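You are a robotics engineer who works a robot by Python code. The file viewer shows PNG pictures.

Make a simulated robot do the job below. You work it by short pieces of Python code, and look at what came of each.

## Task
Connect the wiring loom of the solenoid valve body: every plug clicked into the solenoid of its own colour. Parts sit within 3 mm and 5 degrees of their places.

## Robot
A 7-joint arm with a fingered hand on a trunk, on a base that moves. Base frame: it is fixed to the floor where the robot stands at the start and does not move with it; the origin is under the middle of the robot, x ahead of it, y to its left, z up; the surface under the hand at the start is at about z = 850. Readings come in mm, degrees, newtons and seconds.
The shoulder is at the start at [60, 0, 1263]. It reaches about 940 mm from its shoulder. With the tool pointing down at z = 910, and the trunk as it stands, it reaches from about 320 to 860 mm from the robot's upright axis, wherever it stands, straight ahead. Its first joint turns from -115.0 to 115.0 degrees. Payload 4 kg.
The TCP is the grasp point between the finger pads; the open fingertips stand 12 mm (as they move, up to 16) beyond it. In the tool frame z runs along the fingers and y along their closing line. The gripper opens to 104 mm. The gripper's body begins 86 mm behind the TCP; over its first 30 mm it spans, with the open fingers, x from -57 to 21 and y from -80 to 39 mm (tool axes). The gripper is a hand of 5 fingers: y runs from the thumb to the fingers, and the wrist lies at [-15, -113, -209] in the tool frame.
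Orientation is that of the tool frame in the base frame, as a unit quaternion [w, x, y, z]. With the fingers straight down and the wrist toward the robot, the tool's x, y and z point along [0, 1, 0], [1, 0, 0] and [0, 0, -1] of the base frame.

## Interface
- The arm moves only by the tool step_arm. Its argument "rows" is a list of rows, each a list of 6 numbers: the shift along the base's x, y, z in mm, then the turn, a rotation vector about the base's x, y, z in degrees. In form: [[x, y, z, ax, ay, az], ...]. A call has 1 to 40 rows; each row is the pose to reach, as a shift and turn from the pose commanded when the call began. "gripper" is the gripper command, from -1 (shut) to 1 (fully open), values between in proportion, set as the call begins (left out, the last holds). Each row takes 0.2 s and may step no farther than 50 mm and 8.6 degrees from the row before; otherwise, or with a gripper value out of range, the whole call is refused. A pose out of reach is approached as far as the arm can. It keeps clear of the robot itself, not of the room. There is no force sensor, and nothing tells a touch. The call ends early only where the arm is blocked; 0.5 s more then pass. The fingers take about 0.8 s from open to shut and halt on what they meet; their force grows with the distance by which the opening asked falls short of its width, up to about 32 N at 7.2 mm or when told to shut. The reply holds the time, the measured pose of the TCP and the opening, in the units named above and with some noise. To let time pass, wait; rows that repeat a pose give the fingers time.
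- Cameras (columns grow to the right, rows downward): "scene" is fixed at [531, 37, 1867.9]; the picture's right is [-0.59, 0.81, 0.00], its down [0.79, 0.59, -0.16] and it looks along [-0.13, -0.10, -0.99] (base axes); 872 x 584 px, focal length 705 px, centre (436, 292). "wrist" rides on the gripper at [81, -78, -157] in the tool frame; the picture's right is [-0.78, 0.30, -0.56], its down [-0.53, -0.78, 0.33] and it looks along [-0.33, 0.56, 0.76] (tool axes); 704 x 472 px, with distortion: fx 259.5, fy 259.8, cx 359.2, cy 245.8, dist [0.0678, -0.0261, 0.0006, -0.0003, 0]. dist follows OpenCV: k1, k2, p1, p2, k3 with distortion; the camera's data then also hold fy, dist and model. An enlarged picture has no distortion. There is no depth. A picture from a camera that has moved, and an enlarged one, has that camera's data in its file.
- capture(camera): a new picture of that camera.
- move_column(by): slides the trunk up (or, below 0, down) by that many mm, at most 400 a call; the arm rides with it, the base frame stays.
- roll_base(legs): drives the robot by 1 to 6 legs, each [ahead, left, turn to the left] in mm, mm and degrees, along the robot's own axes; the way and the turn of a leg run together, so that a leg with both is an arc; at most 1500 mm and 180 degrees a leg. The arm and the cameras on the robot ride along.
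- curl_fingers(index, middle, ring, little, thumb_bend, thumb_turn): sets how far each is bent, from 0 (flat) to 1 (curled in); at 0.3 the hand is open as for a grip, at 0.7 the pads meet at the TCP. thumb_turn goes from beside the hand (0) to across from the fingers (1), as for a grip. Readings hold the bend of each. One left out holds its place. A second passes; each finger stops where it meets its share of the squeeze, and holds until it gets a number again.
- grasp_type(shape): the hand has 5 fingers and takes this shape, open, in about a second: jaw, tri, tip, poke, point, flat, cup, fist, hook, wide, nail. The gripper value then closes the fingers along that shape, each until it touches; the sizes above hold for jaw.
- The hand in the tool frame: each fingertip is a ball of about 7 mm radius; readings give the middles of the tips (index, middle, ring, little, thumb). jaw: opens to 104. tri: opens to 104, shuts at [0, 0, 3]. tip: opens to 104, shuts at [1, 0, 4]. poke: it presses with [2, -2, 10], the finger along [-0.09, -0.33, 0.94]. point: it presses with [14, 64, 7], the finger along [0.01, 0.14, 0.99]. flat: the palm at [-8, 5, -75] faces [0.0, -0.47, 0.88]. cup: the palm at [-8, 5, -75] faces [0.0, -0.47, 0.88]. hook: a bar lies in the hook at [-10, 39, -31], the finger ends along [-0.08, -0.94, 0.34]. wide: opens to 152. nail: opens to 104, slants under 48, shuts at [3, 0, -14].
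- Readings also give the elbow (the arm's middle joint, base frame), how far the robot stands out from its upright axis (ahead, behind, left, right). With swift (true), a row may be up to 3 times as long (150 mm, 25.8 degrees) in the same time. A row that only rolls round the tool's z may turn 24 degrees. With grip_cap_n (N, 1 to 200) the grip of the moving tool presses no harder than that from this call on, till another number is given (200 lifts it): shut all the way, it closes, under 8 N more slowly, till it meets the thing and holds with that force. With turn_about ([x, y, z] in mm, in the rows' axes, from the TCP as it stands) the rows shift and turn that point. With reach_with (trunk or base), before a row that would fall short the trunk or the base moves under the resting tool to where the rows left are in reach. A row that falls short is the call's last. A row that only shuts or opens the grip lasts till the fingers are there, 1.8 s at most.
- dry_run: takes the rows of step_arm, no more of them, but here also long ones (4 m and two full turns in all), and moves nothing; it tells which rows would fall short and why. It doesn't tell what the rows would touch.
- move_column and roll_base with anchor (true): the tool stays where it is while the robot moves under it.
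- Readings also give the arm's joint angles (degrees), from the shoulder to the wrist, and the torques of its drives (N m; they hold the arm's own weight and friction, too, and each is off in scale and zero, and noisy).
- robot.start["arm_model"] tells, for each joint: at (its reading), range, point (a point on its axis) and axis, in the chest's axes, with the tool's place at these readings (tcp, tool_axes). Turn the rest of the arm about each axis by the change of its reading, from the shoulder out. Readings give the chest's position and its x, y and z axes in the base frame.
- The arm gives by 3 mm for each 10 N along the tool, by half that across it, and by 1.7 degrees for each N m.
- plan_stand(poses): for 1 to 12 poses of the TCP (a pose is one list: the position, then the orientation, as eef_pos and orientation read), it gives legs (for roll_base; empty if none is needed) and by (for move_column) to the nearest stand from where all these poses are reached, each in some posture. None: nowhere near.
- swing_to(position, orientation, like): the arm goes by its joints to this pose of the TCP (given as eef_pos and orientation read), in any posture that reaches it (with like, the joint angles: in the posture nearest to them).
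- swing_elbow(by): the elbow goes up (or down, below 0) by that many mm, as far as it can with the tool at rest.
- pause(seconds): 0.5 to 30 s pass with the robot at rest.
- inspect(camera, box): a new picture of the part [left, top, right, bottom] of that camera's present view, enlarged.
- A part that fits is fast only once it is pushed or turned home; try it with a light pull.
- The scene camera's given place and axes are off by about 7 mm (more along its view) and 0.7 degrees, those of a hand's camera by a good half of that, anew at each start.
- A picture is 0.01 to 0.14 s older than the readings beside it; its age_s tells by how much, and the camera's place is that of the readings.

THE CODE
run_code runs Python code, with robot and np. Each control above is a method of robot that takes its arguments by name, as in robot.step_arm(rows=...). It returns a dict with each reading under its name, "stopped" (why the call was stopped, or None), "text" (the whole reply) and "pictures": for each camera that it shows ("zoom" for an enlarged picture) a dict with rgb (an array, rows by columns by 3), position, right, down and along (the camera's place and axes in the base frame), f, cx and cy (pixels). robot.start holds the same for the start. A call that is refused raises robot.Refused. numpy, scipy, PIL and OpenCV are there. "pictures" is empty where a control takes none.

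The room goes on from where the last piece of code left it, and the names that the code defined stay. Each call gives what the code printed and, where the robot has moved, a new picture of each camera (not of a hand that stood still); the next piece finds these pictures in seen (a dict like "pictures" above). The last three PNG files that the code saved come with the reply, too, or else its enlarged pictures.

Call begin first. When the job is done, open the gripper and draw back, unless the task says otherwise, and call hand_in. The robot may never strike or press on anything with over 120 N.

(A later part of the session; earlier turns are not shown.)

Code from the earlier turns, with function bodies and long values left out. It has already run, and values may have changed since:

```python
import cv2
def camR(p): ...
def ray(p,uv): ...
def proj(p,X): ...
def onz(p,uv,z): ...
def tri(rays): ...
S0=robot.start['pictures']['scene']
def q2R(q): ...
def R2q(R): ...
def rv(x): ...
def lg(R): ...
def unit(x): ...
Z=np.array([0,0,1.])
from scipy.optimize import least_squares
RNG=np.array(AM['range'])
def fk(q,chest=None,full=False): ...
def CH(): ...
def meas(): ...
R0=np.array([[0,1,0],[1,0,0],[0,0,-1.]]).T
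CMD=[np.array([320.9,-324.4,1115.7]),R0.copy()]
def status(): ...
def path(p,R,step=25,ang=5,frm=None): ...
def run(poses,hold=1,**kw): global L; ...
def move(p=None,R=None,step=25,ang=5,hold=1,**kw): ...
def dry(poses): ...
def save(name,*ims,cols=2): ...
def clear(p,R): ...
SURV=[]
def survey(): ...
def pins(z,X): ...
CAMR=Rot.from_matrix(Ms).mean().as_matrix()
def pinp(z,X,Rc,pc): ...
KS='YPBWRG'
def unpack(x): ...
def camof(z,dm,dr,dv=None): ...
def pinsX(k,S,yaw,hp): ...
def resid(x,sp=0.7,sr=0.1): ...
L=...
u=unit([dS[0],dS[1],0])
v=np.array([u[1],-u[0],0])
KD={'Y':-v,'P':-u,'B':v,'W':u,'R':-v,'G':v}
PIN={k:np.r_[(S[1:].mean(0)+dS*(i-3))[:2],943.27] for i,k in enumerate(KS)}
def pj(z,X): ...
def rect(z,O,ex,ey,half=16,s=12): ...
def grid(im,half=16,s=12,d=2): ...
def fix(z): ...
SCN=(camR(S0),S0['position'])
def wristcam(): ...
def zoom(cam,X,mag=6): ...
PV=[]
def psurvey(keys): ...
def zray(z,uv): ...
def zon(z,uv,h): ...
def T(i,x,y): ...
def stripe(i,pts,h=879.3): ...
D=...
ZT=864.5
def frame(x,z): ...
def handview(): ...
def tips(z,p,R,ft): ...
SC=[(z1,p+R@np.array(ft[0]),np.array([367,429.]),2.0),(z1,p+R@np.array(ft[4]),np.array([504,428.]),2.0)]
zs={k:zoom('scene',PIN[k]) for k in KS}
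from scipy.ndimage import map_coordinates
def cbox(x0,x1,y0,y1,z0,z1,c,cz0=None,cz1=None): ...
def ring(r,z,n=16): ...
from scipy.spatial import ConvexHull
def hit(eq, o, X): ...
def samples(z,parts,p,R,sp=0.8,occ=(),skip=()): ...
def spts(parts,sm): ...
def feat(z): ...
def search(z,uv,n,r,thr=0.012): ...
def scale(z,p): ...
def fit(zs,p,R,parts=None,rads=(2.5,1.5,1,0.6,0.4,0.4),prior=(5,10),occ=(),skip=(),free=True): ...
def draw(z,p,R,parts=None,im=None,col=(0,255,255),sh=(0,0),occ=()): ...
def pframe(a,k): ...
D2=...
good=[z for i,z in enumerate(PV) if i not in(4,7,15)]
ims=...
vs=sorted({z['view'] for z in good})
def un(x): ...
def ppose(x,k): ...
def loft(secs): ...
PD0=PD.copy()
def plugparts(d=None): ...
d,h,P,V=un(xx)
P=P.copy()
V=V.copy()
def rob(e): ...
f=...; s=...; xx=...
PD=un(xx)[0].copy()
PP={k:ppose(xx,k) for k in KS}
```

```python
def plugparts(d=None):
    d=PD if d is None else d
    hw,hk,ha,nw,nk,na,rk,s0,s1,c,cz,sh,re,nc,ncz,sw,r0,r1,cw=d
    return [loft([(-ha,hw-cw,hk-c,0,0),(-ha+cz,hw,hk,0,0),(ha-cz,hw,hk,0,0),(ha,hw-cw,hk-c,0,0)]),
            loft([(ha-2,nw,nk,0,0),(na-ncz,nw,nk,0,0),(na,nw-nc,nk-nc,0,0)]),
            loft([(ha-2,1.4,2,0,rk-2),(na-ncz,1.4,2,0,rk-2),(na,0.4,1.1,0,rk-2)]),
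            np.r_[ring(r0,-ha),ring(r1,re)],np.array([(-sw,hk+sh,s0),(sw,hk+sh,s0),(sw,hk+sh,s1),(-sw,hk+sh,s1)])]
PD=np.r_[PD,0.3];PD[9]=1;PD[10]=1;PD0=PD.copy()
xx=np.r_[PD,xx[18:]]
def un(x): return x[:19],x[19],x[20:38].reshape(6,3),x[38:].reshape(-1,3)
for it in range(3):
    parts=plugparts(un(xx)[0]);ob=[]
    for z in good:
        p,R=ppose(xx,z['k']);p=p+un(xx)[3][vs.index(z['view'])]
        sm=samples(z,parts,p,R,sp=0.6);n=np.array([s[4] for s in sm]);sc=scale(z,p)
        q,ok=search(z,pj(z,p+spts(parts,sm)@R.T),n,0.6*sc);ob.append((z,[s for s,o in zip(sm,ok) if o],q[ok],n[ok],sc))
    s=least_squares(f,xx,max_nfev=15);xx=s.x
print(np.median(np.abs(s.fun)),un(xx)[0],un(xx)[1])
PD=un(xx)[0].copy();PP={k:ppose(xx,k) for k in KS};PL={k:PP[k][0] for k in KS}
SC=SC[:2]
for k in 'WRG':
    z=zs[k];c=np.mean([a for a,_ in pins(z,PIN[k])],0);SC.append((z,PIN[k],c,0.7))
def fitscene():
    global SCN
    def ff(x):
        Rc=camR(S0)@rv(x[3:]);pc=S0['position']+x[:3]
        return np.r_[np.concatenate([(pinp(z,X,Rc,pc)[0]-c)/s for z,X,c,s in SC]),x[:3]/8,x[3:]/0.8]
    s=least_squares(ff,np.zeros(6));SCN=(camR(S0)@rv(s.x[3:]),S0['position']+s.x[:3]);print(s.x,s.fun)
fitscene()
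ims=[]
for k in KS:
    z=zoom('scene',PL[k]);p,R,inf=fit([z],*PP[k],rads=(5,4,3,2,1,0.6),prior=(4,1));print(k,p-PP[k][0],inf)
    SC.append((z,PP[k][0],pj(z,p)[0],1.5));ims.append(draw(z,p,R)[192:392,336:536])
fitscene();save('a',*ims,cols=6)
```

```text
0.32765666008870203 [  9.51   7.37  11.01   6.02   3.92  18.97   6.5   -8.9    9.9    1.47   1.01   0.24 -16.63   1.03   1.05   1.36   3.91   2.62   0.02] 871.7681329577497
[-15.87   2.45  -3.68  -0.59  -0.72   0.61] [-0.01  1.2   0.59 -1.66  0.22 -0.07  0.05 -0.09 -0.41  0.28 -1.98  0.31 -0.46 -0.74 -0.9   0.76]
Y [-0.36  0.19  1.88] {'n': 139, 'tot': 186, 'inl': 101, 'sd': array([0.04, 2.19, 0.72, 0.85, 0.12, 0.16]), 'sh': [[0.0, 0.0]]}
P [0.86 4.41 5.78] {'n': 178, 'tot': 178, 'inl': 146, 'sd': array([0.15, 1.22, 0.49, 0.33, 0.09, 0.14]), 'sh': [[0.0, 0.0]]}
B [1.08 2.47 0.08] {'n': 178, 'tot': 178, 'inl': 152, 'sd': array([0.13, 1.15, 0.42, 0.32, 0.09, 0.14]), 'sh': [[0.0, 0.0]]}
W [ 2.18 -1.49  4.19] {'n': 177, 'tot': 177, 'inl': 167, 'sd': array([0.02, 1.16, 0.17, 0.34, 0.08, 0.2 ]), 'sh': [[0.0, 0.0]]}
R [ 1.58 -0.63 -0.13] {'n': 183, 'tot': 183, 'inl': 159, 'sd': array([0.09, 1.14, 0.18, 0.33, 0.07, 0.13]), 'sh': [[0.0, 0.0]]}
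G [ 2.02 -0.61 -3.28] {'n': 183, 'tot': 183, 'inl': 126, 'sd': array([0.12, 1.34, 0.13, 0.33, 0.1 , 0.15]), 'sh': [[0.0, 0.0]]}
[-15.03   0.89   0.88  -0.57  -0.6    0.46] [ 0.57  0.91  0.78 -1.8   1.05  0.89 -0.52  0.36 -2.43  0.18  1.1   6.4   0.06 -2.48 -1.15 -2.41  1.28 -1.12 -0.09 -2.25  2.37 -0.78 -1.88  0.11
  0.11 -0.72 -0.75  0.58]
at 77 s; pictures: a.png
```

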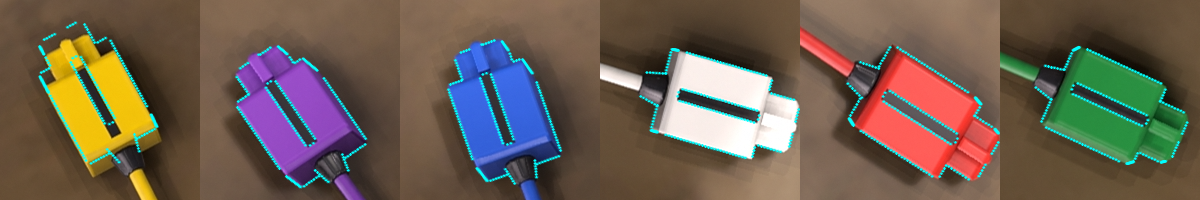

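```python
def coarse(z,p,R,parts=None,rng=5,occ=()):
    parts=plugparts() if parts is None else parts
    sm=samples(z,parts,p,R,occ=occ);n=np.array([s[4] for s in sm]);uv=pj(z,p+spts(parts,sm)@R.T);sc=scale(z,p)
    F=cv2.GaussianBlur(feat(z),(0,0),max(1,0.2*sc));gx=cv2.Sobel(F,-1,1,0);gy=cv2.Sobel(F,-1,0,1);H,W=F.shape[:2]
    best=(-1,0,0);st=max(1,int(0.25*sc));g=np.arange(-int(rng*sc),int(rng*sc)+1,st)
    for dx in g:
        X=np.clip(np.round(uv[:,0]+dx).astype(int),0,W-1)[None].repeat(len(g),0);Y=np.clip(np.round(uv[None,:,1]+g[:,None]).astype(int),0,H-1)
        e=np.minimum(np.linalg.norm(gx[Y,X]*n[None,:,:1]+gy[Y,X]*n[None,:,1:],axis=2),0.35).mean(1)
        if e.max()>best[0]: best=(e.max(),dx,g[e.argmax()])
    return p+z['Rc']@np.array([best[1],best[2],0])/sc
SC=SC[:5];ims=[]
for k in KS:
    z=zoom('scene',PL[k]);p,R,inf=fit([z],coarse(z,*PP[k],rng=7),PP[k][1],rads=(1.5,1,0.6),prior=(2,0.5));print(k,p-PP[k][0],inf)
    SC.append((z,PP[k][0],pj(z,p)[0],1.5));ims.append(draw(z,p,R)[192:392,336:536])
fitscene();save('a',*ims,cols=6)
S0c=dict(position=SCN[1],right=SCN[0][:,0],down=SCN[0][:,1],along=SCN[0][:,2],f=705.3,cx=436,cy=292)
S0raw=S0;S0=S0c
C=np.mean([PIN[k] for k in KS],0)
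def uvz(X): X=np.array(X)-C*[1,1,0];return np.array([X@u,X@v,X[2]])
def W_(a,b,c): return C*[1,1,0]+a*u+b*v+c*Z
for n,a,h in [('root',(338,384),875),('t1',(274,80),ZT),('t2',(697,472),ZT),('t3',(34,262),ZT),('t4',(340,580),ZT),('ptop',(0,405),1205),('ptop',(180,584),1205),('vb1',(249,319),895),('vb2',(405,469),895),('vb3',(334,544),895),('vb4',(181,387),895),('tray',(393,156),50),('tray',(517,48),50)]: X=onz(S0,a,h);print(n,X,uvz(X))
for k in KS: print(k,uvz(PL[k]),uvz(PIN[k]))
```

```text
Y [-0.11  1.44 -0.1 ] {'n': 179, 'tot': 180, 'inl': 127, 'sd': array([0.03, 1.2 , 0.4 , 0.4 , 0.08, 0.14]), 'sh': [[0.0, 0.0]]}
P [0.78 3.14 6.14] {'n': 178, 'tot': 178, 'inl': 152, 'sd': array([0.13, 1.06, 0.42, 0.31, 0.09, 0.14]), 'sh': [[0.0, 0.0]]}
B [0.77 1.92 2.76] {'n': 178, 'tot': 178, 'inl': 154, 'sd': array([0.11, 1.  , 0.37, 0.31, 0.08, 0.13]), 'sh': [[0.0, 0.0]]}
W [ 0.82 -1.02  6.48] {'n': 176, 'tot': 176, 'inl': 170, 'sd': array([0.02, 1.01, 0.15, 0.27, 0.08, 0.2 ]), 'sh': [[0.0, 0.0]]}
R [ 0.38 -0.03  2.97] {'n': 183, 'tot': 183, 'inl': 156, 'sd': array([0.08, 1.  , 0.16, 0.28, 0.07, 0.12]), 'sh': [[0.0, 0.0]]}
G [ 0.8  -0.57  0.72] {'n': 183, 'tot': 183, 'inl': 134, 'sd': array([0.1 , 1.11, 0.11, 0.28, 0.1 , 0.14]), 'sh': [[0.0, 0.0]]}
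[-13.7    1.85   2.06  -0.46  -0.6    0.43] [ 0.64  0.08  0.74 -2.59  1.84  1.19 -0.15  0.54 -2.47  0.27 -2.48 -0.07  1.63 -1.03  0.15 -0.54  0.57 -0.16 -0.74 -1.59  1.82  0.42 -1.71  0.23
  0.26 -0.58 -0.75  0.54]
root [585.05 -95.93 875.  ] [ -0.03 -47.18 875.  ]
t1 [ 278.75 -453.34  864.5 ] [-394.77 -303.58  864.5 ]
t2 [389.4  377.57 864.5 ] [ 443.48 -303.67  864.5 ]
t3 [ 706.9 -564.6  864.5] [-448.5   135.51  864.5 ]
t4 [794.39  64.88 864.5 ] [187.02 139.08 864.5 ]
ptop [ 764.88 -296.08 1205.  ] [-174.67  157.51 1205.  ]
ptop [ 788.49  -58.23 1205.  ] [  64.21  149.5  1205.  ]
vb1 [ 585.27 -248.28  895.  ] [-151.02  -26.83  895.  ]
vb2 [620.89  48.7  895.  ] [148.07 -30.75 895.  ]
vb3 [754.49  30.12 895.  ] [147.3  104.13 895.  ]
vb4 [ 714.26 -265.72  895.  ] [-151.27  103.33  895.  ]
tray [  68.95 -456.84   50.  ] [-425.95 -511.09   50.  ]
tray [-380.61 -364.63   50.  ] [-393.93 -968.88   50.  ]
Y [-186.65 -253.97  871.77] [-117.08   -0.    943.27]
P [-291.76  -87.17  871.77] [-70.25  -0.   943.27]
B [-255.36 -190.96  871.77] [-23.42  -0.   943.27]
W [ 253.58 -192.08  871.77] [ 23.42  -0.   943.27]
R [289.81 -88.03 871.77] [ 70.25  -0.   943.27]
G [ 184.6  -255.18  871.77] [117.08  -0.   943.27]
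at 77 s; pictures: a.png
```

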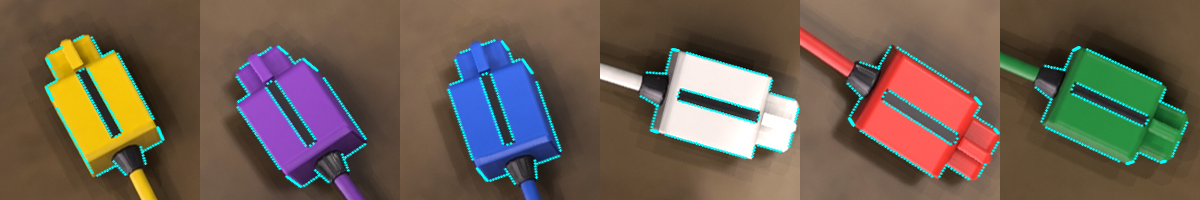

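```python
# socket frame: X=w, Y=key, Z=up, origin at pin level
def sframe(k): return np.c_[np.cross(KD[k],Z),KD[k],Z]
SD=np.array([14.2,-8,-1,9.5,-7.5,9.5,8.0,0.]);SD0=SD.copy()
def sockparts(d=None):
    r,z0,z1,hw,k0,k1,zt,oy=SD if d is None else d
    return [np.r_[ring(r,z0,24),ring(r,z1,24)]+[0,oy,0],loft([(z1,hw,(k1-k0)/2,0,(k0+k1)/2),(zt,hw,(k1-k0)/2,0,(k0+k1)/2)])]
ss=[z for z in SURV if (z['view'],z['k']) in [(0,'B'),(0,'R'),(0,'G'),(0,'P'),(1,'B'),(1,'Y'),(1,'P'),(2,'B'),(2,'Y'),(2,'P'),(5,'R'),(5,'G'),(6,'Y'),(6,'P'),(6,'B'),(6,'R'),(6,'G'),(7,'Y'),(7,'P'),(8,'R'),(9,'Y'),(4,'G')]]
for r_ in (1.5,1,0.7,0.5):
    parts=sockparts();ob=[]
    for z in ss:
        p,R=PIN[z['k']],sframe(z['k'])
        sm=samples(z,parts,p,R);n=np.array([s[4] for s in sm]);sc=scale(z,p)
        q,ok=search(z,pj(z,p+spts(parts,sm)@R.T),n,r_*sc);ob.append((z,[s for s,o in zip(sm,ok) if o],q[ok],n[ok],sc))
    def f(d):
        parts=sockparts(d)
        return np.r_[rob(np.concatenate([((pj(z,PIN[z['k']]+spts(parts,sm)@sframe(z['k']).T)-q)*n).sum(1)/sc/(0.3*r_) for z,sm,q,n,sc in ob])),(d-SD0)/1]
    s=least_squares(f,SD);SD=s.x;print(SD,np.median(np.abs(s.fun)))
save('a',*[draw(z,PIN[z['k']],sframe(z['k']),parts=sockparts())[36:436,127:577] for z in ss[::2]],cols=4)
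```

```text
[14.91 -4.42 -3.73  9.45 -7.46  9.42  8.65 -0.  ] 0.17020679250210297
[14.98 -4.11 -4.    9.46 -7.47  9.41  8.63 -0.  ] 0.2213959416868973
[14.98 -4.2  -4.    9.45 -7.46  9.41  8.64 -0.  ] 0.29754920849035826
[14.97 -4.32 -3.97  9.44 -7.45  9.4   8.65 -0.  ] 0.39105204309684183
at 77 s; pictures: a.png
```

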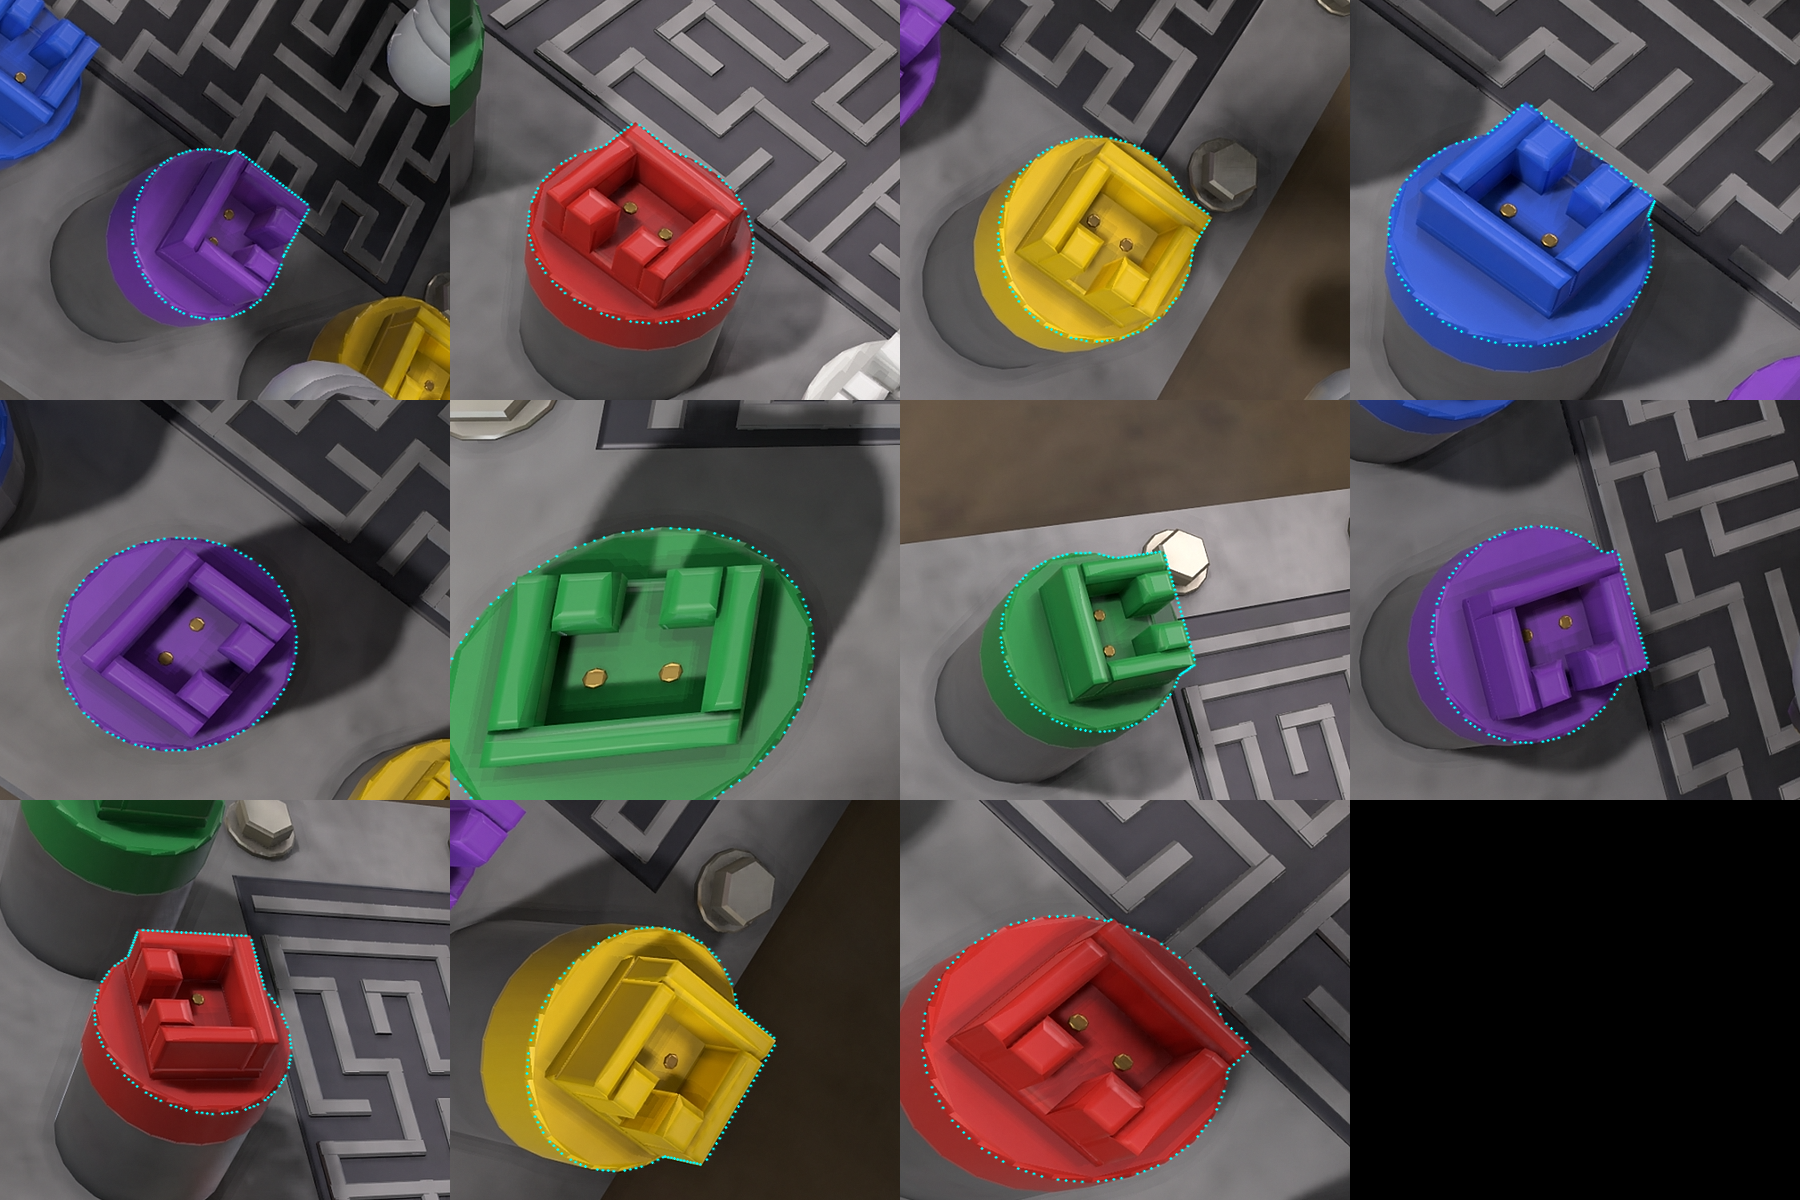

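```python
SD=np.array([15,-14,-3.9,9.45,-7.45,9.4,8.65,0]);SD0=SD.copy()
for r_ in (2,1,0.7,0.5):
    parts=sockparts();ob=[]
    for z in ss:
        p,R=PIN[z['k']],sframe(z['k'])
        sm=samples(z,parts,p,R);n=np.array([s[4] for s in sm]);sc=scale(z,p)
        q,ok=search(z,pj(z,p+spts(parts,sm)@R.T),n,r_*sc);ob.append((z,[s for s,o in zip(sm,ok) if o],q[ok],n[ok],sc))
    s=least_squares(f,SD);SD=s.x
print(SD,np.median(np.abs(s.fun)))
# hand model (tool frame spheres)
HS=[((0,17,3),7.3),((0,-17,3),7.3),((2,27,-10),8),((4,35,-35),9),((8,33,-60),9),((10,31,-83),11),((0,-27,-19),9),((3,-35,-54),12),((8,-30,-85),17),
 ((-9,25,-34),8.5),((-9,4,-34),8),((-26,20,-41),8),((-26,0,-41),8),((-39,12,-53),8),((-37,-5,-53),8),((-47,20,-88),12),((-47,-10,-105),14),((-15,-20,-110),25),((-15,-72,-154),38),((-15,-113,-209),38),((86,-86,-168),24)]
HP=np.array([h[0] for h in HS],float);HR=np.array([h[1] for h in HS],float);ZT=864.4
def clear(p,R):
    X=p+HP@R.T;dv=148-(X-C)@v;dz=X[:,2]-1205
    dp=np.where(dz>0,np.hypot(np.maximum(dv,0),dz),dv)-HR
    ht=X[:,2]-HR-ZT;ht=np.where((X-C)@v+HR<-312,999,ht)
    U=np.c_[(X-C)@u,(X-C)@v,X[:,2]]
    db=np.linalg.norm(np.maximum(np.abs(U-[0,37,880])-[152,68,17],0),axis=1)-HR
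    ds=np.min([np.hypot(np.maximum(np.linalg.norm((X-PIN[k])[:,:2],axis=1)-14,0),np.maximum(X[:,2]-952,0)) for k in KS],axis=0)-HR
    return dict(panel=(round(dp.min()),int(dp.argmin())),table=(round(ht[2:].min()),int(ht[2:].argmin()+2)),body=round(db.min()),sock=(round(ds.min()),int(ds.argmin())))
def G(theta,opt):
    # tool axes in the plug frame (w,k,a)
    s,c=np.sin(np.radians(theta)),np.cos(np.radians(theta))
    z=np.array([0,-c,s]);x=np.array([0,s,c])*(1 if opt=='A' else -1);return np.c_[x,np.cross(z,x),z]
TIP=np.array([0,0,3.1])
def grasp(p,R,theta,opt,off=(0,1,-1)):
    Rt=R@G(theta,opt);return p+R@np.array(off,float)-Rt@TIP,Rt
def seat(k,h=0): return PIN[k]+Z*(19.65+h),pframe(-Z,KD[k])
def ik(p,R,q,chest=None,w=0.002):
    q=np.array(q,float)
    def f(x):
        pp,RR=fk(x,chest);return np.r_[(pp-p)/3,lg(RR@R.T),w*(x-q)]
    s=least_squares(f,np.clip(q,RNG[:,0]+.1,RNG[:,1]-.1),bounds=(RNG[:,0],RNG[:,1]));return s.x,np.linalg.norm(s.fun[:6])
for k,th,opt in [('B',55,'B'),('P',45,'B'),('Y',45,'B'),('Y',45,'A'),('W',45,'A'),('R',45,'A'),('R',45,'B'),('G',55,'B')]:
    p,R=grasp(*PP[k],th,opt);print(k,opt,'pick',clear(p,R),'|',dry([(p,R)]).split('fingertips')[0])
    if k in 'BG': th=85
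    p,R=grasp(*seat(k),th,opt);print(k,opt,'ins ',clear(p,R),'|',dry([(p,R)]).split('fingertips')[0])
```

```text
[ 14.93 -15.18  -3.8    9.45  -7.46   9.41   8.64   0.01] 0.39578114052307567
B B pick {'panel': (266, 5), 'table': (6, 2), 'body': 99, 'sock': (128, 5)} | every row is in reach

B B ins  {'panel': (76, 19), 'table': (105, 2), 'body': 60, 'sock': (5, 0)} | every row is in reach

P B pick {'panel': (181, 5), 'table': (8, 2), 'body': 73, 'sock': (96, 5)} | every row is in reach

P B ins  {'panel': (104, 3), 'table': (102, 2), 'body': 60, 'sock': (5, 1)} | every row is in reach

Y B pick {'panel': (340, 5), 'table': (8, 2), 'body': 164, 'sock': (179, 5)} | every row is in reach

Y B ins  {'panel': (142, 0), 'table': (102, 2), 'body': 60, 'sock': (5, 1)} | every row is in reach

Y A pick {'panel': (207, 19), 'table': (11, 2), 'body': 95, 'sock': (65, 19)} | every row is in reach

Y A ins  {'panel': (142, 0), 'table': (99, 2), 'body': 60, 'sock': (5, 0)} | every row is in reach

W A pick {'panel': (265, 15), 'table': (11, 2), 'body': 89, 'sock': (115, 15)} | every row is in reach

W A ins  {'panel': (104, 3), 'table': (99, 2), 'body': 60, 'sock': (5, 0)} | every row is in reach

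R A pick {'panel': (184, 5), 'table': (11, 2), 'body': 37, 'sock': (68, 15)} | every row is in reach

R A ins  {'panel': (142, 0), 'table': (99, 2), 'body': 60, 'sock': (5, 0)} | every row is in reach

R B pick {'panel': (59, 19), 'table': (8, 2), 'body': 12, 'sock': (-3, 20)} | every row is in reach

R B ins  {'panel': (142, 0), 'table': (102, 2), 'body': 60, 'sock': (5, 0)} | every row is in reach

G B pick {'panel': (206, 19), 'table': (6, 2), 'body': 59, 'sock': (60, 19)} | every row is in reach

G B ins  {'panel': (76, 19), 'table': (105, 2), 'body': 60, 'sock': (5, 0)} | every row is in reach
at 77 s; pictures: scene, wrist
```

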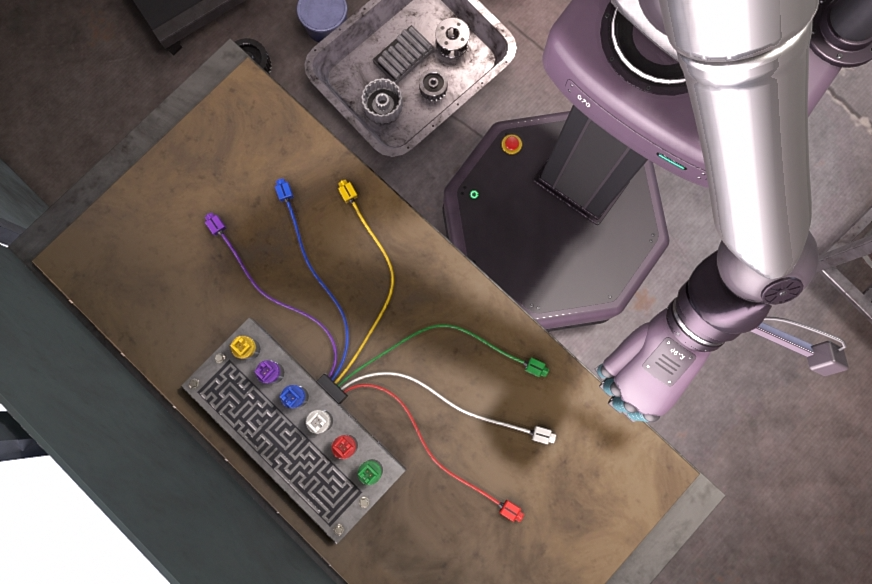

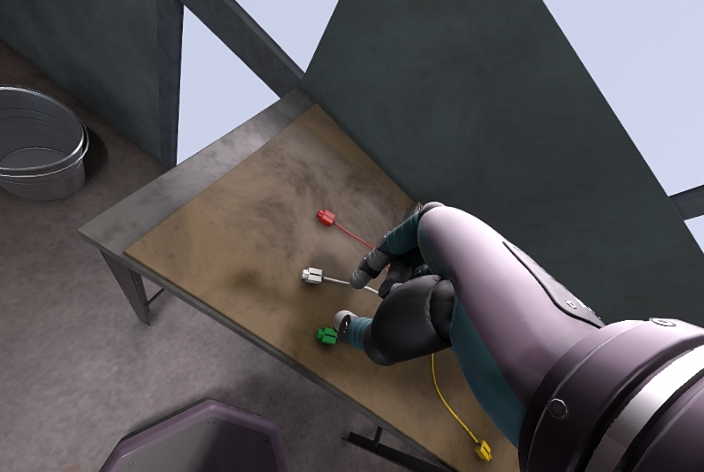

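```python
def aclear(q=None):
    p,R,P,A=fk(L['joint angles'] if q is None else q,full=True)
    X=P[3]+np.linspace(0,1,12)[:,None]*(P[5]-P[3])
    dv=148-(X-C)@v;dz=X[:,2]-1205;dp=np.where(dz>0,np.hypot(np.maximum(dv,0),dz),dv)-42
    return 'forearm panel %d table %d'%(dp.min(),(X[:,2]-42-ZT).min())
def gcmd(w): return float(2*w/104-1)
def pathclear(ps):
    cs=[clear(p,R) for p,R in ps]
    return dict(panel=min(c['panel'] for c in cs),table=min(c['table'] for c in cs),body=min(c['body'] for c in cs),sock=min(c['sock'] for c in cs))
pg,Rg=grasp(*PP['B'],55,'B',off=(0,1.3,0))
move([420,-250,1050],R0,gripper=gcmd(34));status();print(aclear())
ps=path(pg+Z*45,Rg);print(pathclear(ps))
run(ps,hold=2);status();print(aclear(),L['fingertips'])
z=zoom('wrist',PL['B'],mag=4);s=zoom('scene',PL['B'],mag=4)
save('a',draw(z,*PP['B']),draw(s,*PP['B']))
```

```text
t 82.6 pos [ 418.8 -249.9 1051.9] err [-1.2  0.1  1.9] [-0.08  0.41  0.  ] grip 32.1 q [84.7, 40.8, 45.5, 118.0, 7.4, 6.8, -60.3] stop None
forearm panel 410 table 355
{'panel': (267, 5), 'table': (52, 2), 'body': 115, 'sock': (129, 5)}
t 86.4 pos [ 409.3 -325.   920.1] err [-0.91  2.92  0.25] [-0.12 -0.19  0.04] grip 32.1 q [18.9, 66.8, -1.5, 106.1, 64.6, -58.3, -73.4] stop None
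forearm panel 328 table 146 [[0.3, 23.9, 4.7], [-9.1, -3.6, -47.0], [-25.1, -7.3, -55.1], [-35.8, -8.5, -62.3], [-0.5, -25.1, 3.9]]
at 86 s; pictures: scene, wrist, a.png
```

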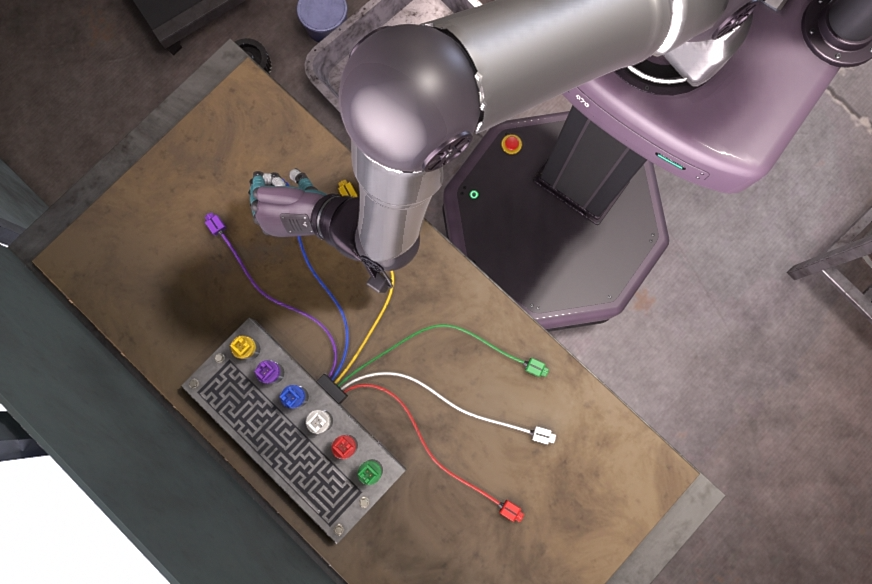

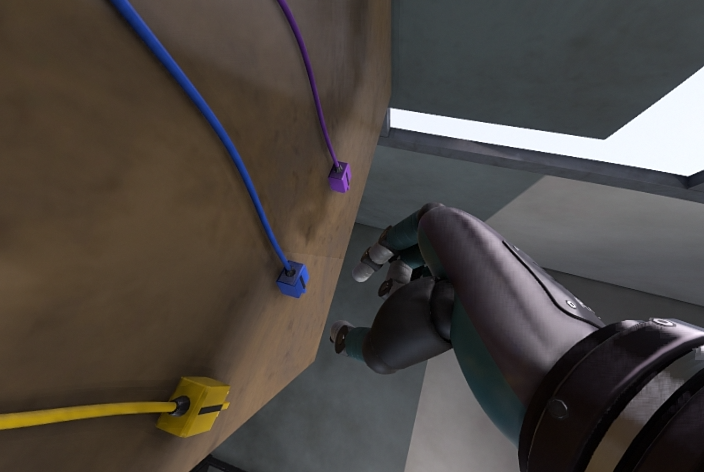

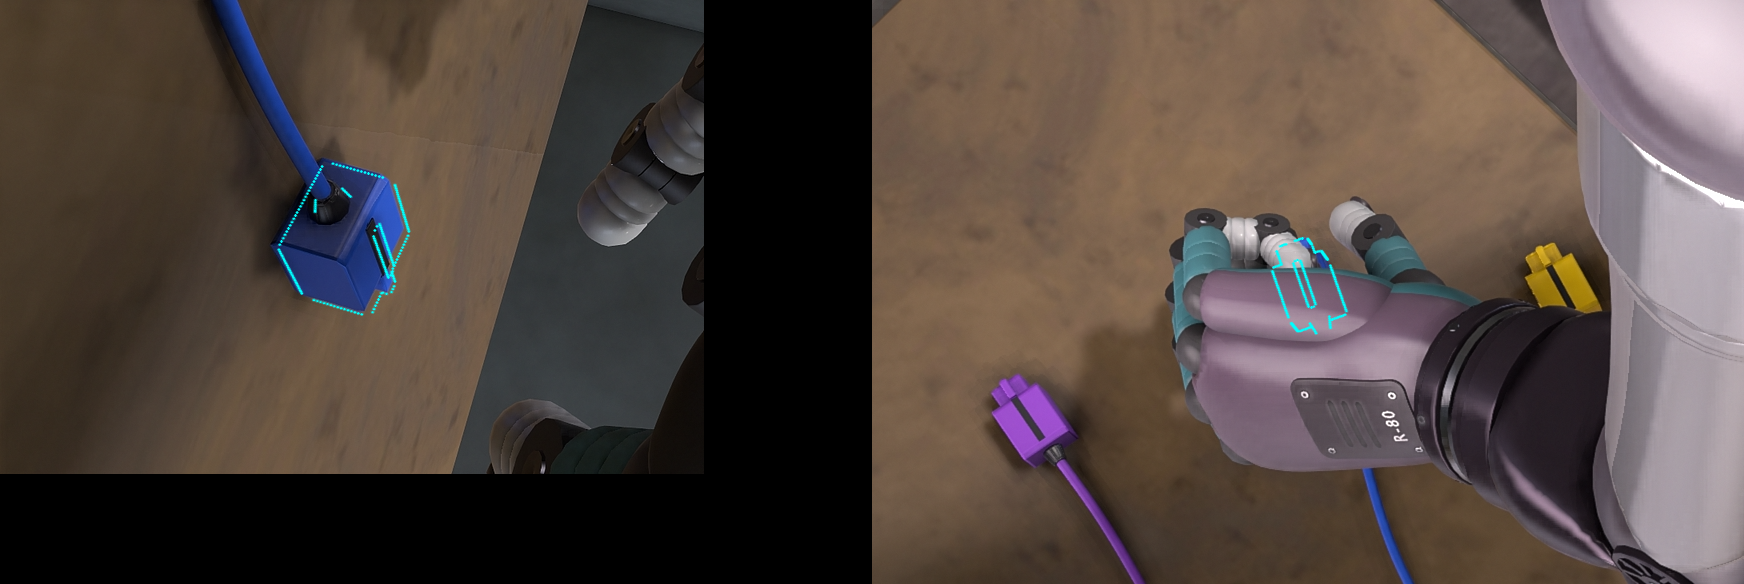

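```python
CAMP=np.array([80.6,-77.8,-157.1])
HIST=[]
def est():
    w=robot.capture(camera='wrist')['pictures']['wrist']
    R2=camR(w)@CAMR.T;p2=w['position']-R2@CAMP;p1,R1=meas()
    R=rv(lg(R2@R1.T)*0.6)@R1;HIST.append(R.T@(w['position']-p1));return (p1+p2)/2,R
def wait(t=0.5):
    global L
    L=robot.pause(seconds=t)
def servo(p,R,n=2,tol=0.6,**kw):
    for i in range(n):
        pe,Re=est();d=p-pe;w=lg(R@Re.T)
        if np.linalg.norm(d)<tol and np.linalg.norm(w)<0.3: break
        if not move(CMD[0]+d,rv(w)@CMD[1],hold=2,**kw): return False
    pe,Re=est();print('servo err',pe-p,lg(Re@R.T),'cmd off',CMD[0]-p);return True
def rel(d,step=5,hold=2,**kw): return move(CMD[0]+np.array(d,float),step=step,hold=hold,**kw)
def fingers(p=None,R=None):
    if p is None: p,R=meas()
    ft=np.array(L['fingertips']);i,t=ft[0],ft[4]
    sp=[(i,7.6),(t,7.6),(i+[1,5,-6.5],7.8),(i+[2,10,-13],9.3),(i+[3,14,-25],8.5),(t+[0,-3.5,-7],8),(t+[0,-7,-14],8.2),(t+[0,-10,-22],10),(t+[1,-14,-36],10),(np.array([3,-35,-54]),14)]
    return [(p+R@c,r) for c,r in sp]
rel([0,0,-33],step=10);servo(pg+Z*12,Rg);status()
z=zoom('wrist',PL['B']);p,R,inf=fit([z],coarse(z,*PP['B'],occ=fingers()),PP['B'][1],rads=(1,0.6,0.4),prior=(1,1),occ=fingers());print(p-PP['B'][0],lg(R@PP['B'][1].T),inf)
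im=draw(z,p,R,occ=fingers())
for c,r in fingers(): cv2.circle(im,tuple(pj(z,c)[0].round().astype(int)),int(r*scale(z,c)),(255,0,0),1)
save('a',im)
```

```text
servo err [ 0.67 -0.06  0.15] [-0.05 -0.04 -0.09] cmd off [ 0.26 -0.44  0.14]
t 89.1 pos [ 410.9 -328.6  887. ] err [ 0.43 -0.24  0.01] [-0.07 -0.04 -0.28] grip 32.1 q [18.9, 72.4, -1.9, 102.0, 63.9, -58.6, -71.8] stop None
[ 0.54  3.97 -0.14] [-0.02 -0.66  0.82] {'n': 175, 'tot': 177, 'inl': 155, 'sd': array([0.09, 0.05, 0.22, 0.12, 0.18, 0.12]), 'sh': [[0.0, 0.0]]}
at 89 s; pictures: scene, wrist, a.png
```

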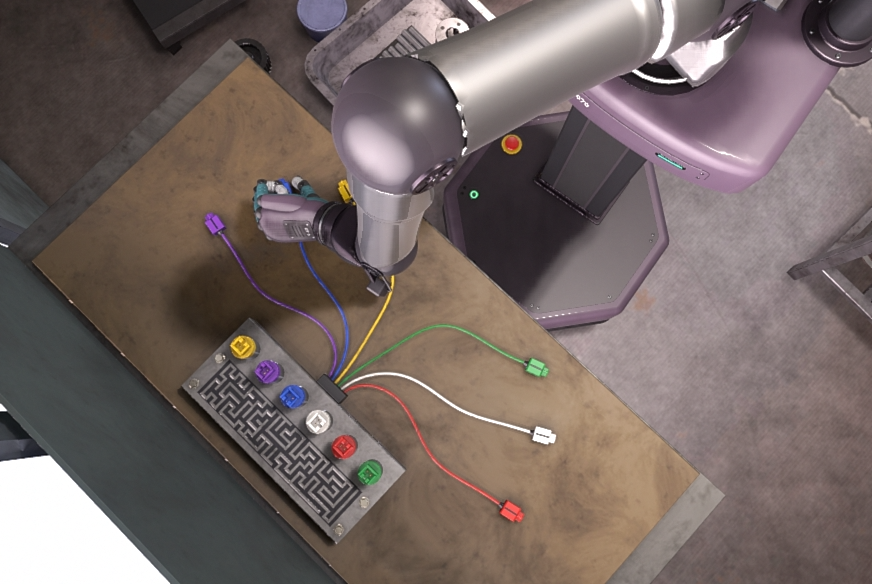

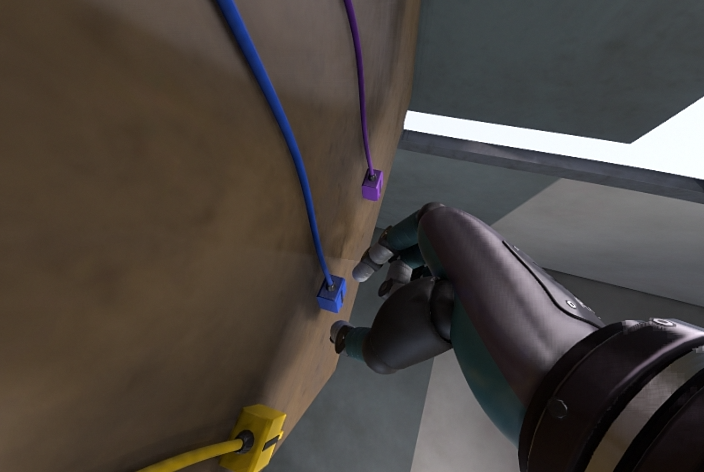

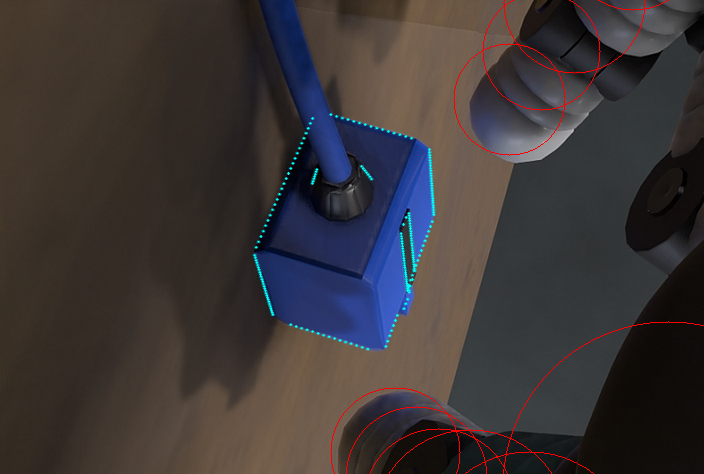

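```python
def toolof(z):
    R=camR(z)@CAMR.T;return z['position']-R@CAMP,R
rel([0,0,-12],step=4);servo(pg,Rg,n=1);status()
def grip(g,cap=None,n=3):
    kw={} if cap is None else dict(grip_cap_n=cap)
    run([(CMD[0],CMD[1])]*n,hold=0,gripper=g,**kw);print('grip',L['grip_width'],L['fingertips'][0],L['fingertips'][4],L['bend'])
z0=zoom('wrist',PL['B'])
grip(-1,8,5);print(L['text'])
z=zoom('wrist',PL['B']);s=zoom('scene',PL['B'])
save('a',draw(z0,*PP['B']),draw(z,*PP['B']))
```

```text
servo err [ 0.19 -0.89  0.55] [-0.06  0.03 -0.04] cmd off [ 0.12 -1.94  0.09]
t 91.0 pos [ 410.3 -328.3  876.2] err [-0.03  1.55  1.26] [-0.1   0.01 -0.37] grip 32.1 q [18.8, 74.3, -2.0, 100.6, 63.6, -58.7, -71.2] stop None
grip 15.5 [1.4, 12.8, 4.6] [0.4, -15.7, 3.2] [0.65, 1.0, 1.0, 1.0, 0.64, 1.0]
t: 93.2
eef_pos: [409.9, -328.2, 875.7]
orientation: [0.218, 0.782, 0.419, -0.407]
grip_width: 15.5
shape: tip
bend: [0.65, 1.0, 1.0, 1.0, 0.64, 1.0]
fingertips: [[1.4, 12.8, 4.6], [-8.7, -3.0, -58.6], [-24.9, -5.4, -64.2], [-36.2, -7.2, -69.5], [0.4, -15.7, 3.2]]
joint angles: [18.8, 74.4, -2.0, 100.6, 63.6, -58.8, -71.0]
joint torques: [0.52, -17.37, -1.34, -0.47, 0.04, -1.15, -0.03]
elbow: [378.5, -110.2, 1354.5]
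joints allow a turn about the tool's z of: [310.0, -50.0]
trunk travel left (down, up): [-843.0, 147.0]
robot x, y, heading: [1.2, 0.9, 0.2]
stands out: [487.0, 276.0, 276.0, 349.0]
chest position: [2.0, -1.2, 1262.3]
chest axes: [[1.0, 0.0, -0.0017], [0.0, 1.0, 0.0001], [0.0017, -0.0001, 1.0]]
at 93 s; pictures: scene, wrist, a.png
```

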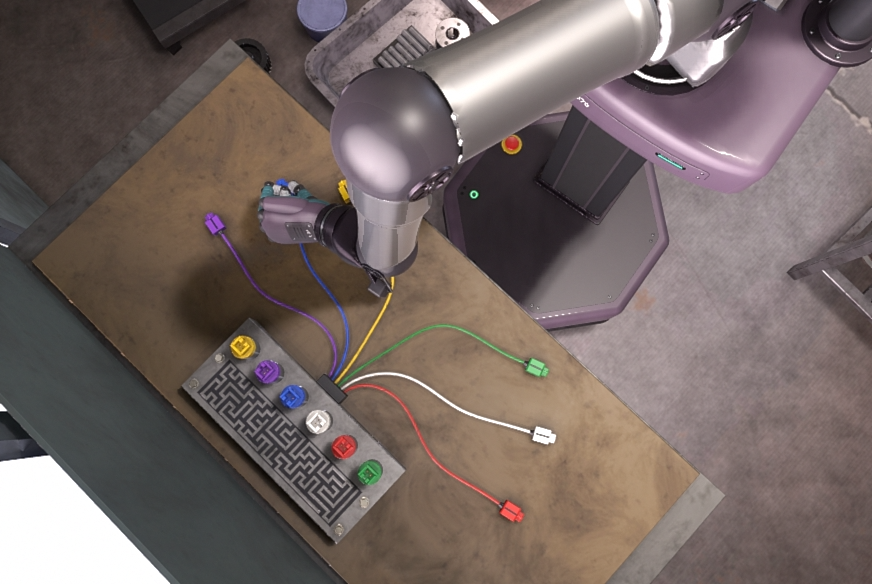

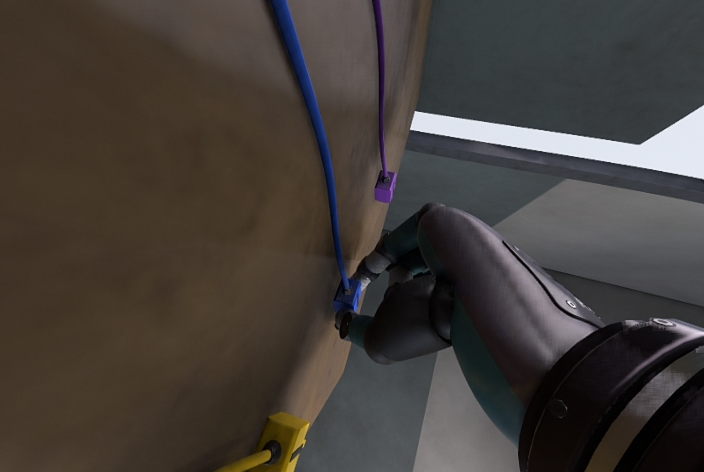

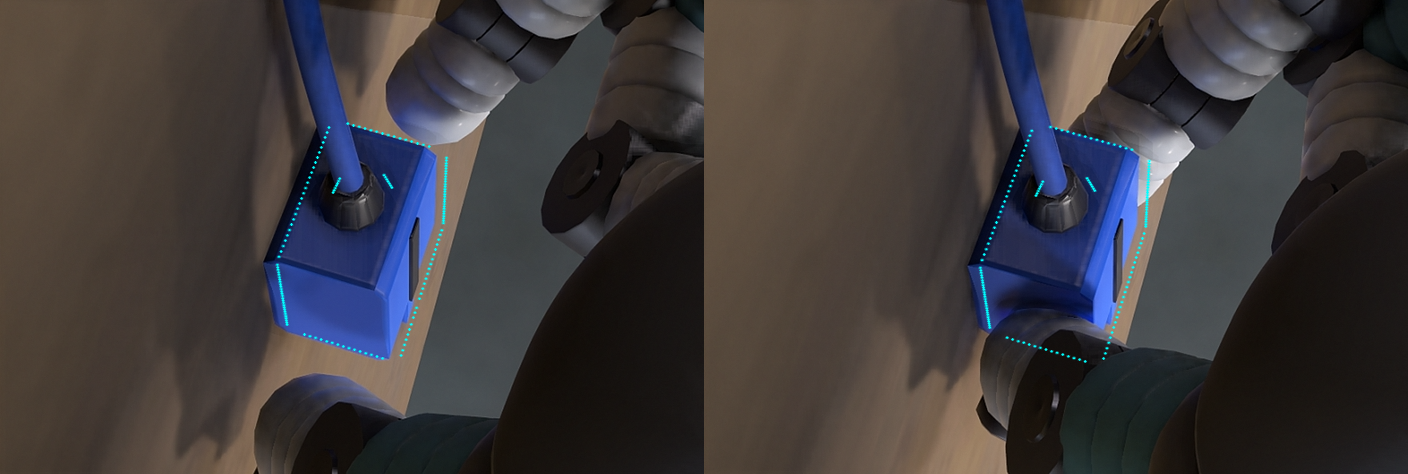

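```python
def inhand(init=None,rng=3,prior=(1.5,6),show=True,rads=(1.5,1,0.6,0.4,0.4),docoarse=True):
    global IH
    p,R=meas();pi,Ri=IH if init is None else init
    z=zoom('wrist',p+R@pi);tp,tR=toolof(z);occ=fingers(tp,tR)
    p0,R0_=tp+tR@pi,tR@Ri
    if docoarse: p0=coarse(z,p0,R0_,rng=rng,occ=occ)
    p,R,inf=fit([z],p0,R0_,rads=rads,prior=prior,occ=occ)
    IH=(tR.T@(p-tp),tR.T@R)
    ft=np.array(L['fingertips']);a=IH[1][:,2]
    print('in hand',IH[0],'theta %.1f'%np.degrees(np.arctan2(a[2],abs(a[0]) if False else a[0]*OPT)),'w',IH[1][:,0],'tips in plug',IH[1].T@(ft[0]-IH[0]),IH[1].T@(ft[4]-IH[0]),inf)
    z['plug']=(p,R);z['im']=draw(z,p,R,occ=occ);return z
OPT=-1
tp,tR=toolof(z);IH=(tR.T@(PP['B'][0]-tp),tR.T@PP['B'][1])
z1=inhand()
rel([0,0,30],step=6);z2=inhand();print(L['grip_width'],L['fingertips'])
save('a',z1['im'],z2['im'])
```

```text
in hand [ 3.45 -1.96  0.57] theta 55.1 w [0.01 1.   0.01] tips in plug [14.78 -0.47  4.41] [-13.73   0.85   3.97] {'n': 105, 'tot': 107, 'inl': 98, 'sd': array([0.17, 0.07, 0.37, 0.13, 0.38, 0.19]), 'sh': [[0.0, 0.0]]}
in hand [ 3.41 -1.72  0.73] theta 54.7 w [0.01 1.   0.01] tips in plug [14.53 -0.42  4.29] [-13.99   0.86   3.77] {'n': 105, 'tot': 107, 'inl': 96, 'sd': array([0.18, 0.07, 0.38, 0.15, 0.36, 0.21]), 'sh': [[0.0, 0.0]]}
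15.5 [[1.4, 12.8, 4.6], [-8.2, -2.7, -58.0], [-24.3, -3.9, -65.9], [-36.8, -6.0, -71.1], [0.4, -15.7, 3.2]]
at 95 s; pictures: scene, wrist, a.png
```

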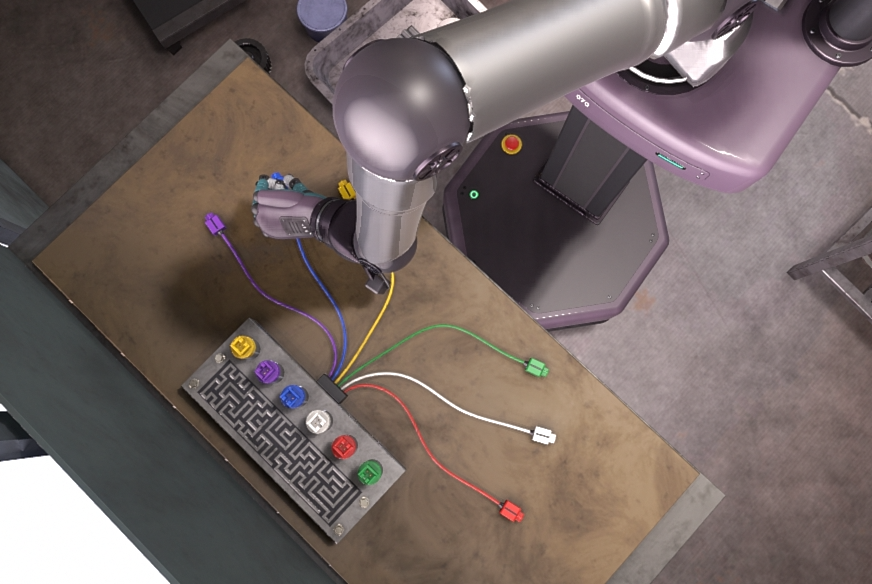

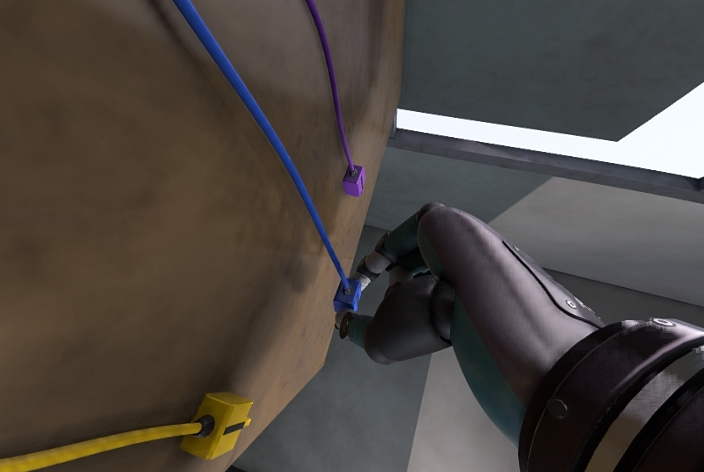

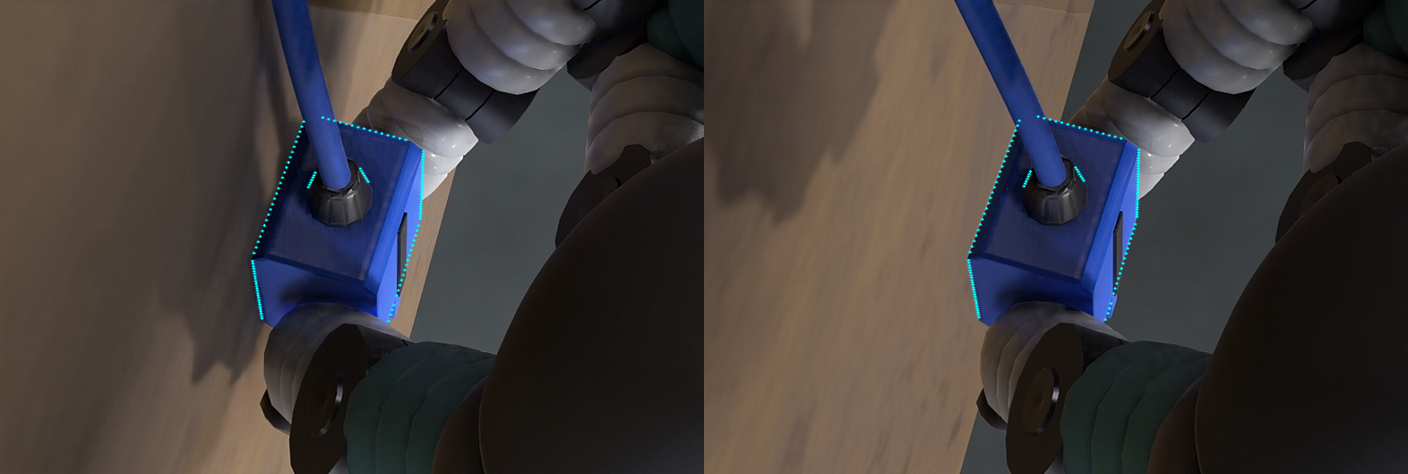

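```python
def tcpfor(p,R):
    Rt=R@IH[1].T;return p-Rt@IH[0],Rt
def ppath(p,R,step=12,ang=4):
    p0,R0_=CMD[0]+CMD[1]@IH[0],CMD[1]@IH[1]
    return [tcpfor(a,b) for a,b in path(p,R,step,ang,frm=(p0,R0_))]
rel([0,0,20],hold=0)
ps=ppath(W_(-200,-165,ZT+19+40),pframe(-Z,-u));print(pathclear(ps),dry(ps[::2]).split('fingertips')[0])
run(ps,hold=2);status();print(aclear())
z1=inhand();s=zoom('scene',z1['plug'][0],mag=4)
save('a',z1['im'],draw(s,*z1['plug']))
```

```text
{'panel': (267, 5), 'table': (57, 2), 'body': 116, 'sock': (131, 5)} every row is in reach

t 102.6 pos [ 442.3 -282.   922.1] err [-0.79  0.01  0.06] [ 0.16 -0.08 -0.01] grip 13.6 q [89.5, 79.5, 44.9, 88.7, 8.0, 30.0, -60.5] stop None
forearm panel 385 table 178
in hand [ 3.48 -1.48  1.03] theta 54.0 w [0.01 1.   0.  ] tips in plug [15.27  1.22  4.23] [-13.03   1.43   4.16] {'n': 104, 'tot': 108, 'inl': 99, 'sd': array([0.18, 0.08, 0.38, 0.14, 0.34, 0.23]), 'sh': [[0.0, 0.0]]}
at 103 s; pictures: scene, wrist, a.png
```

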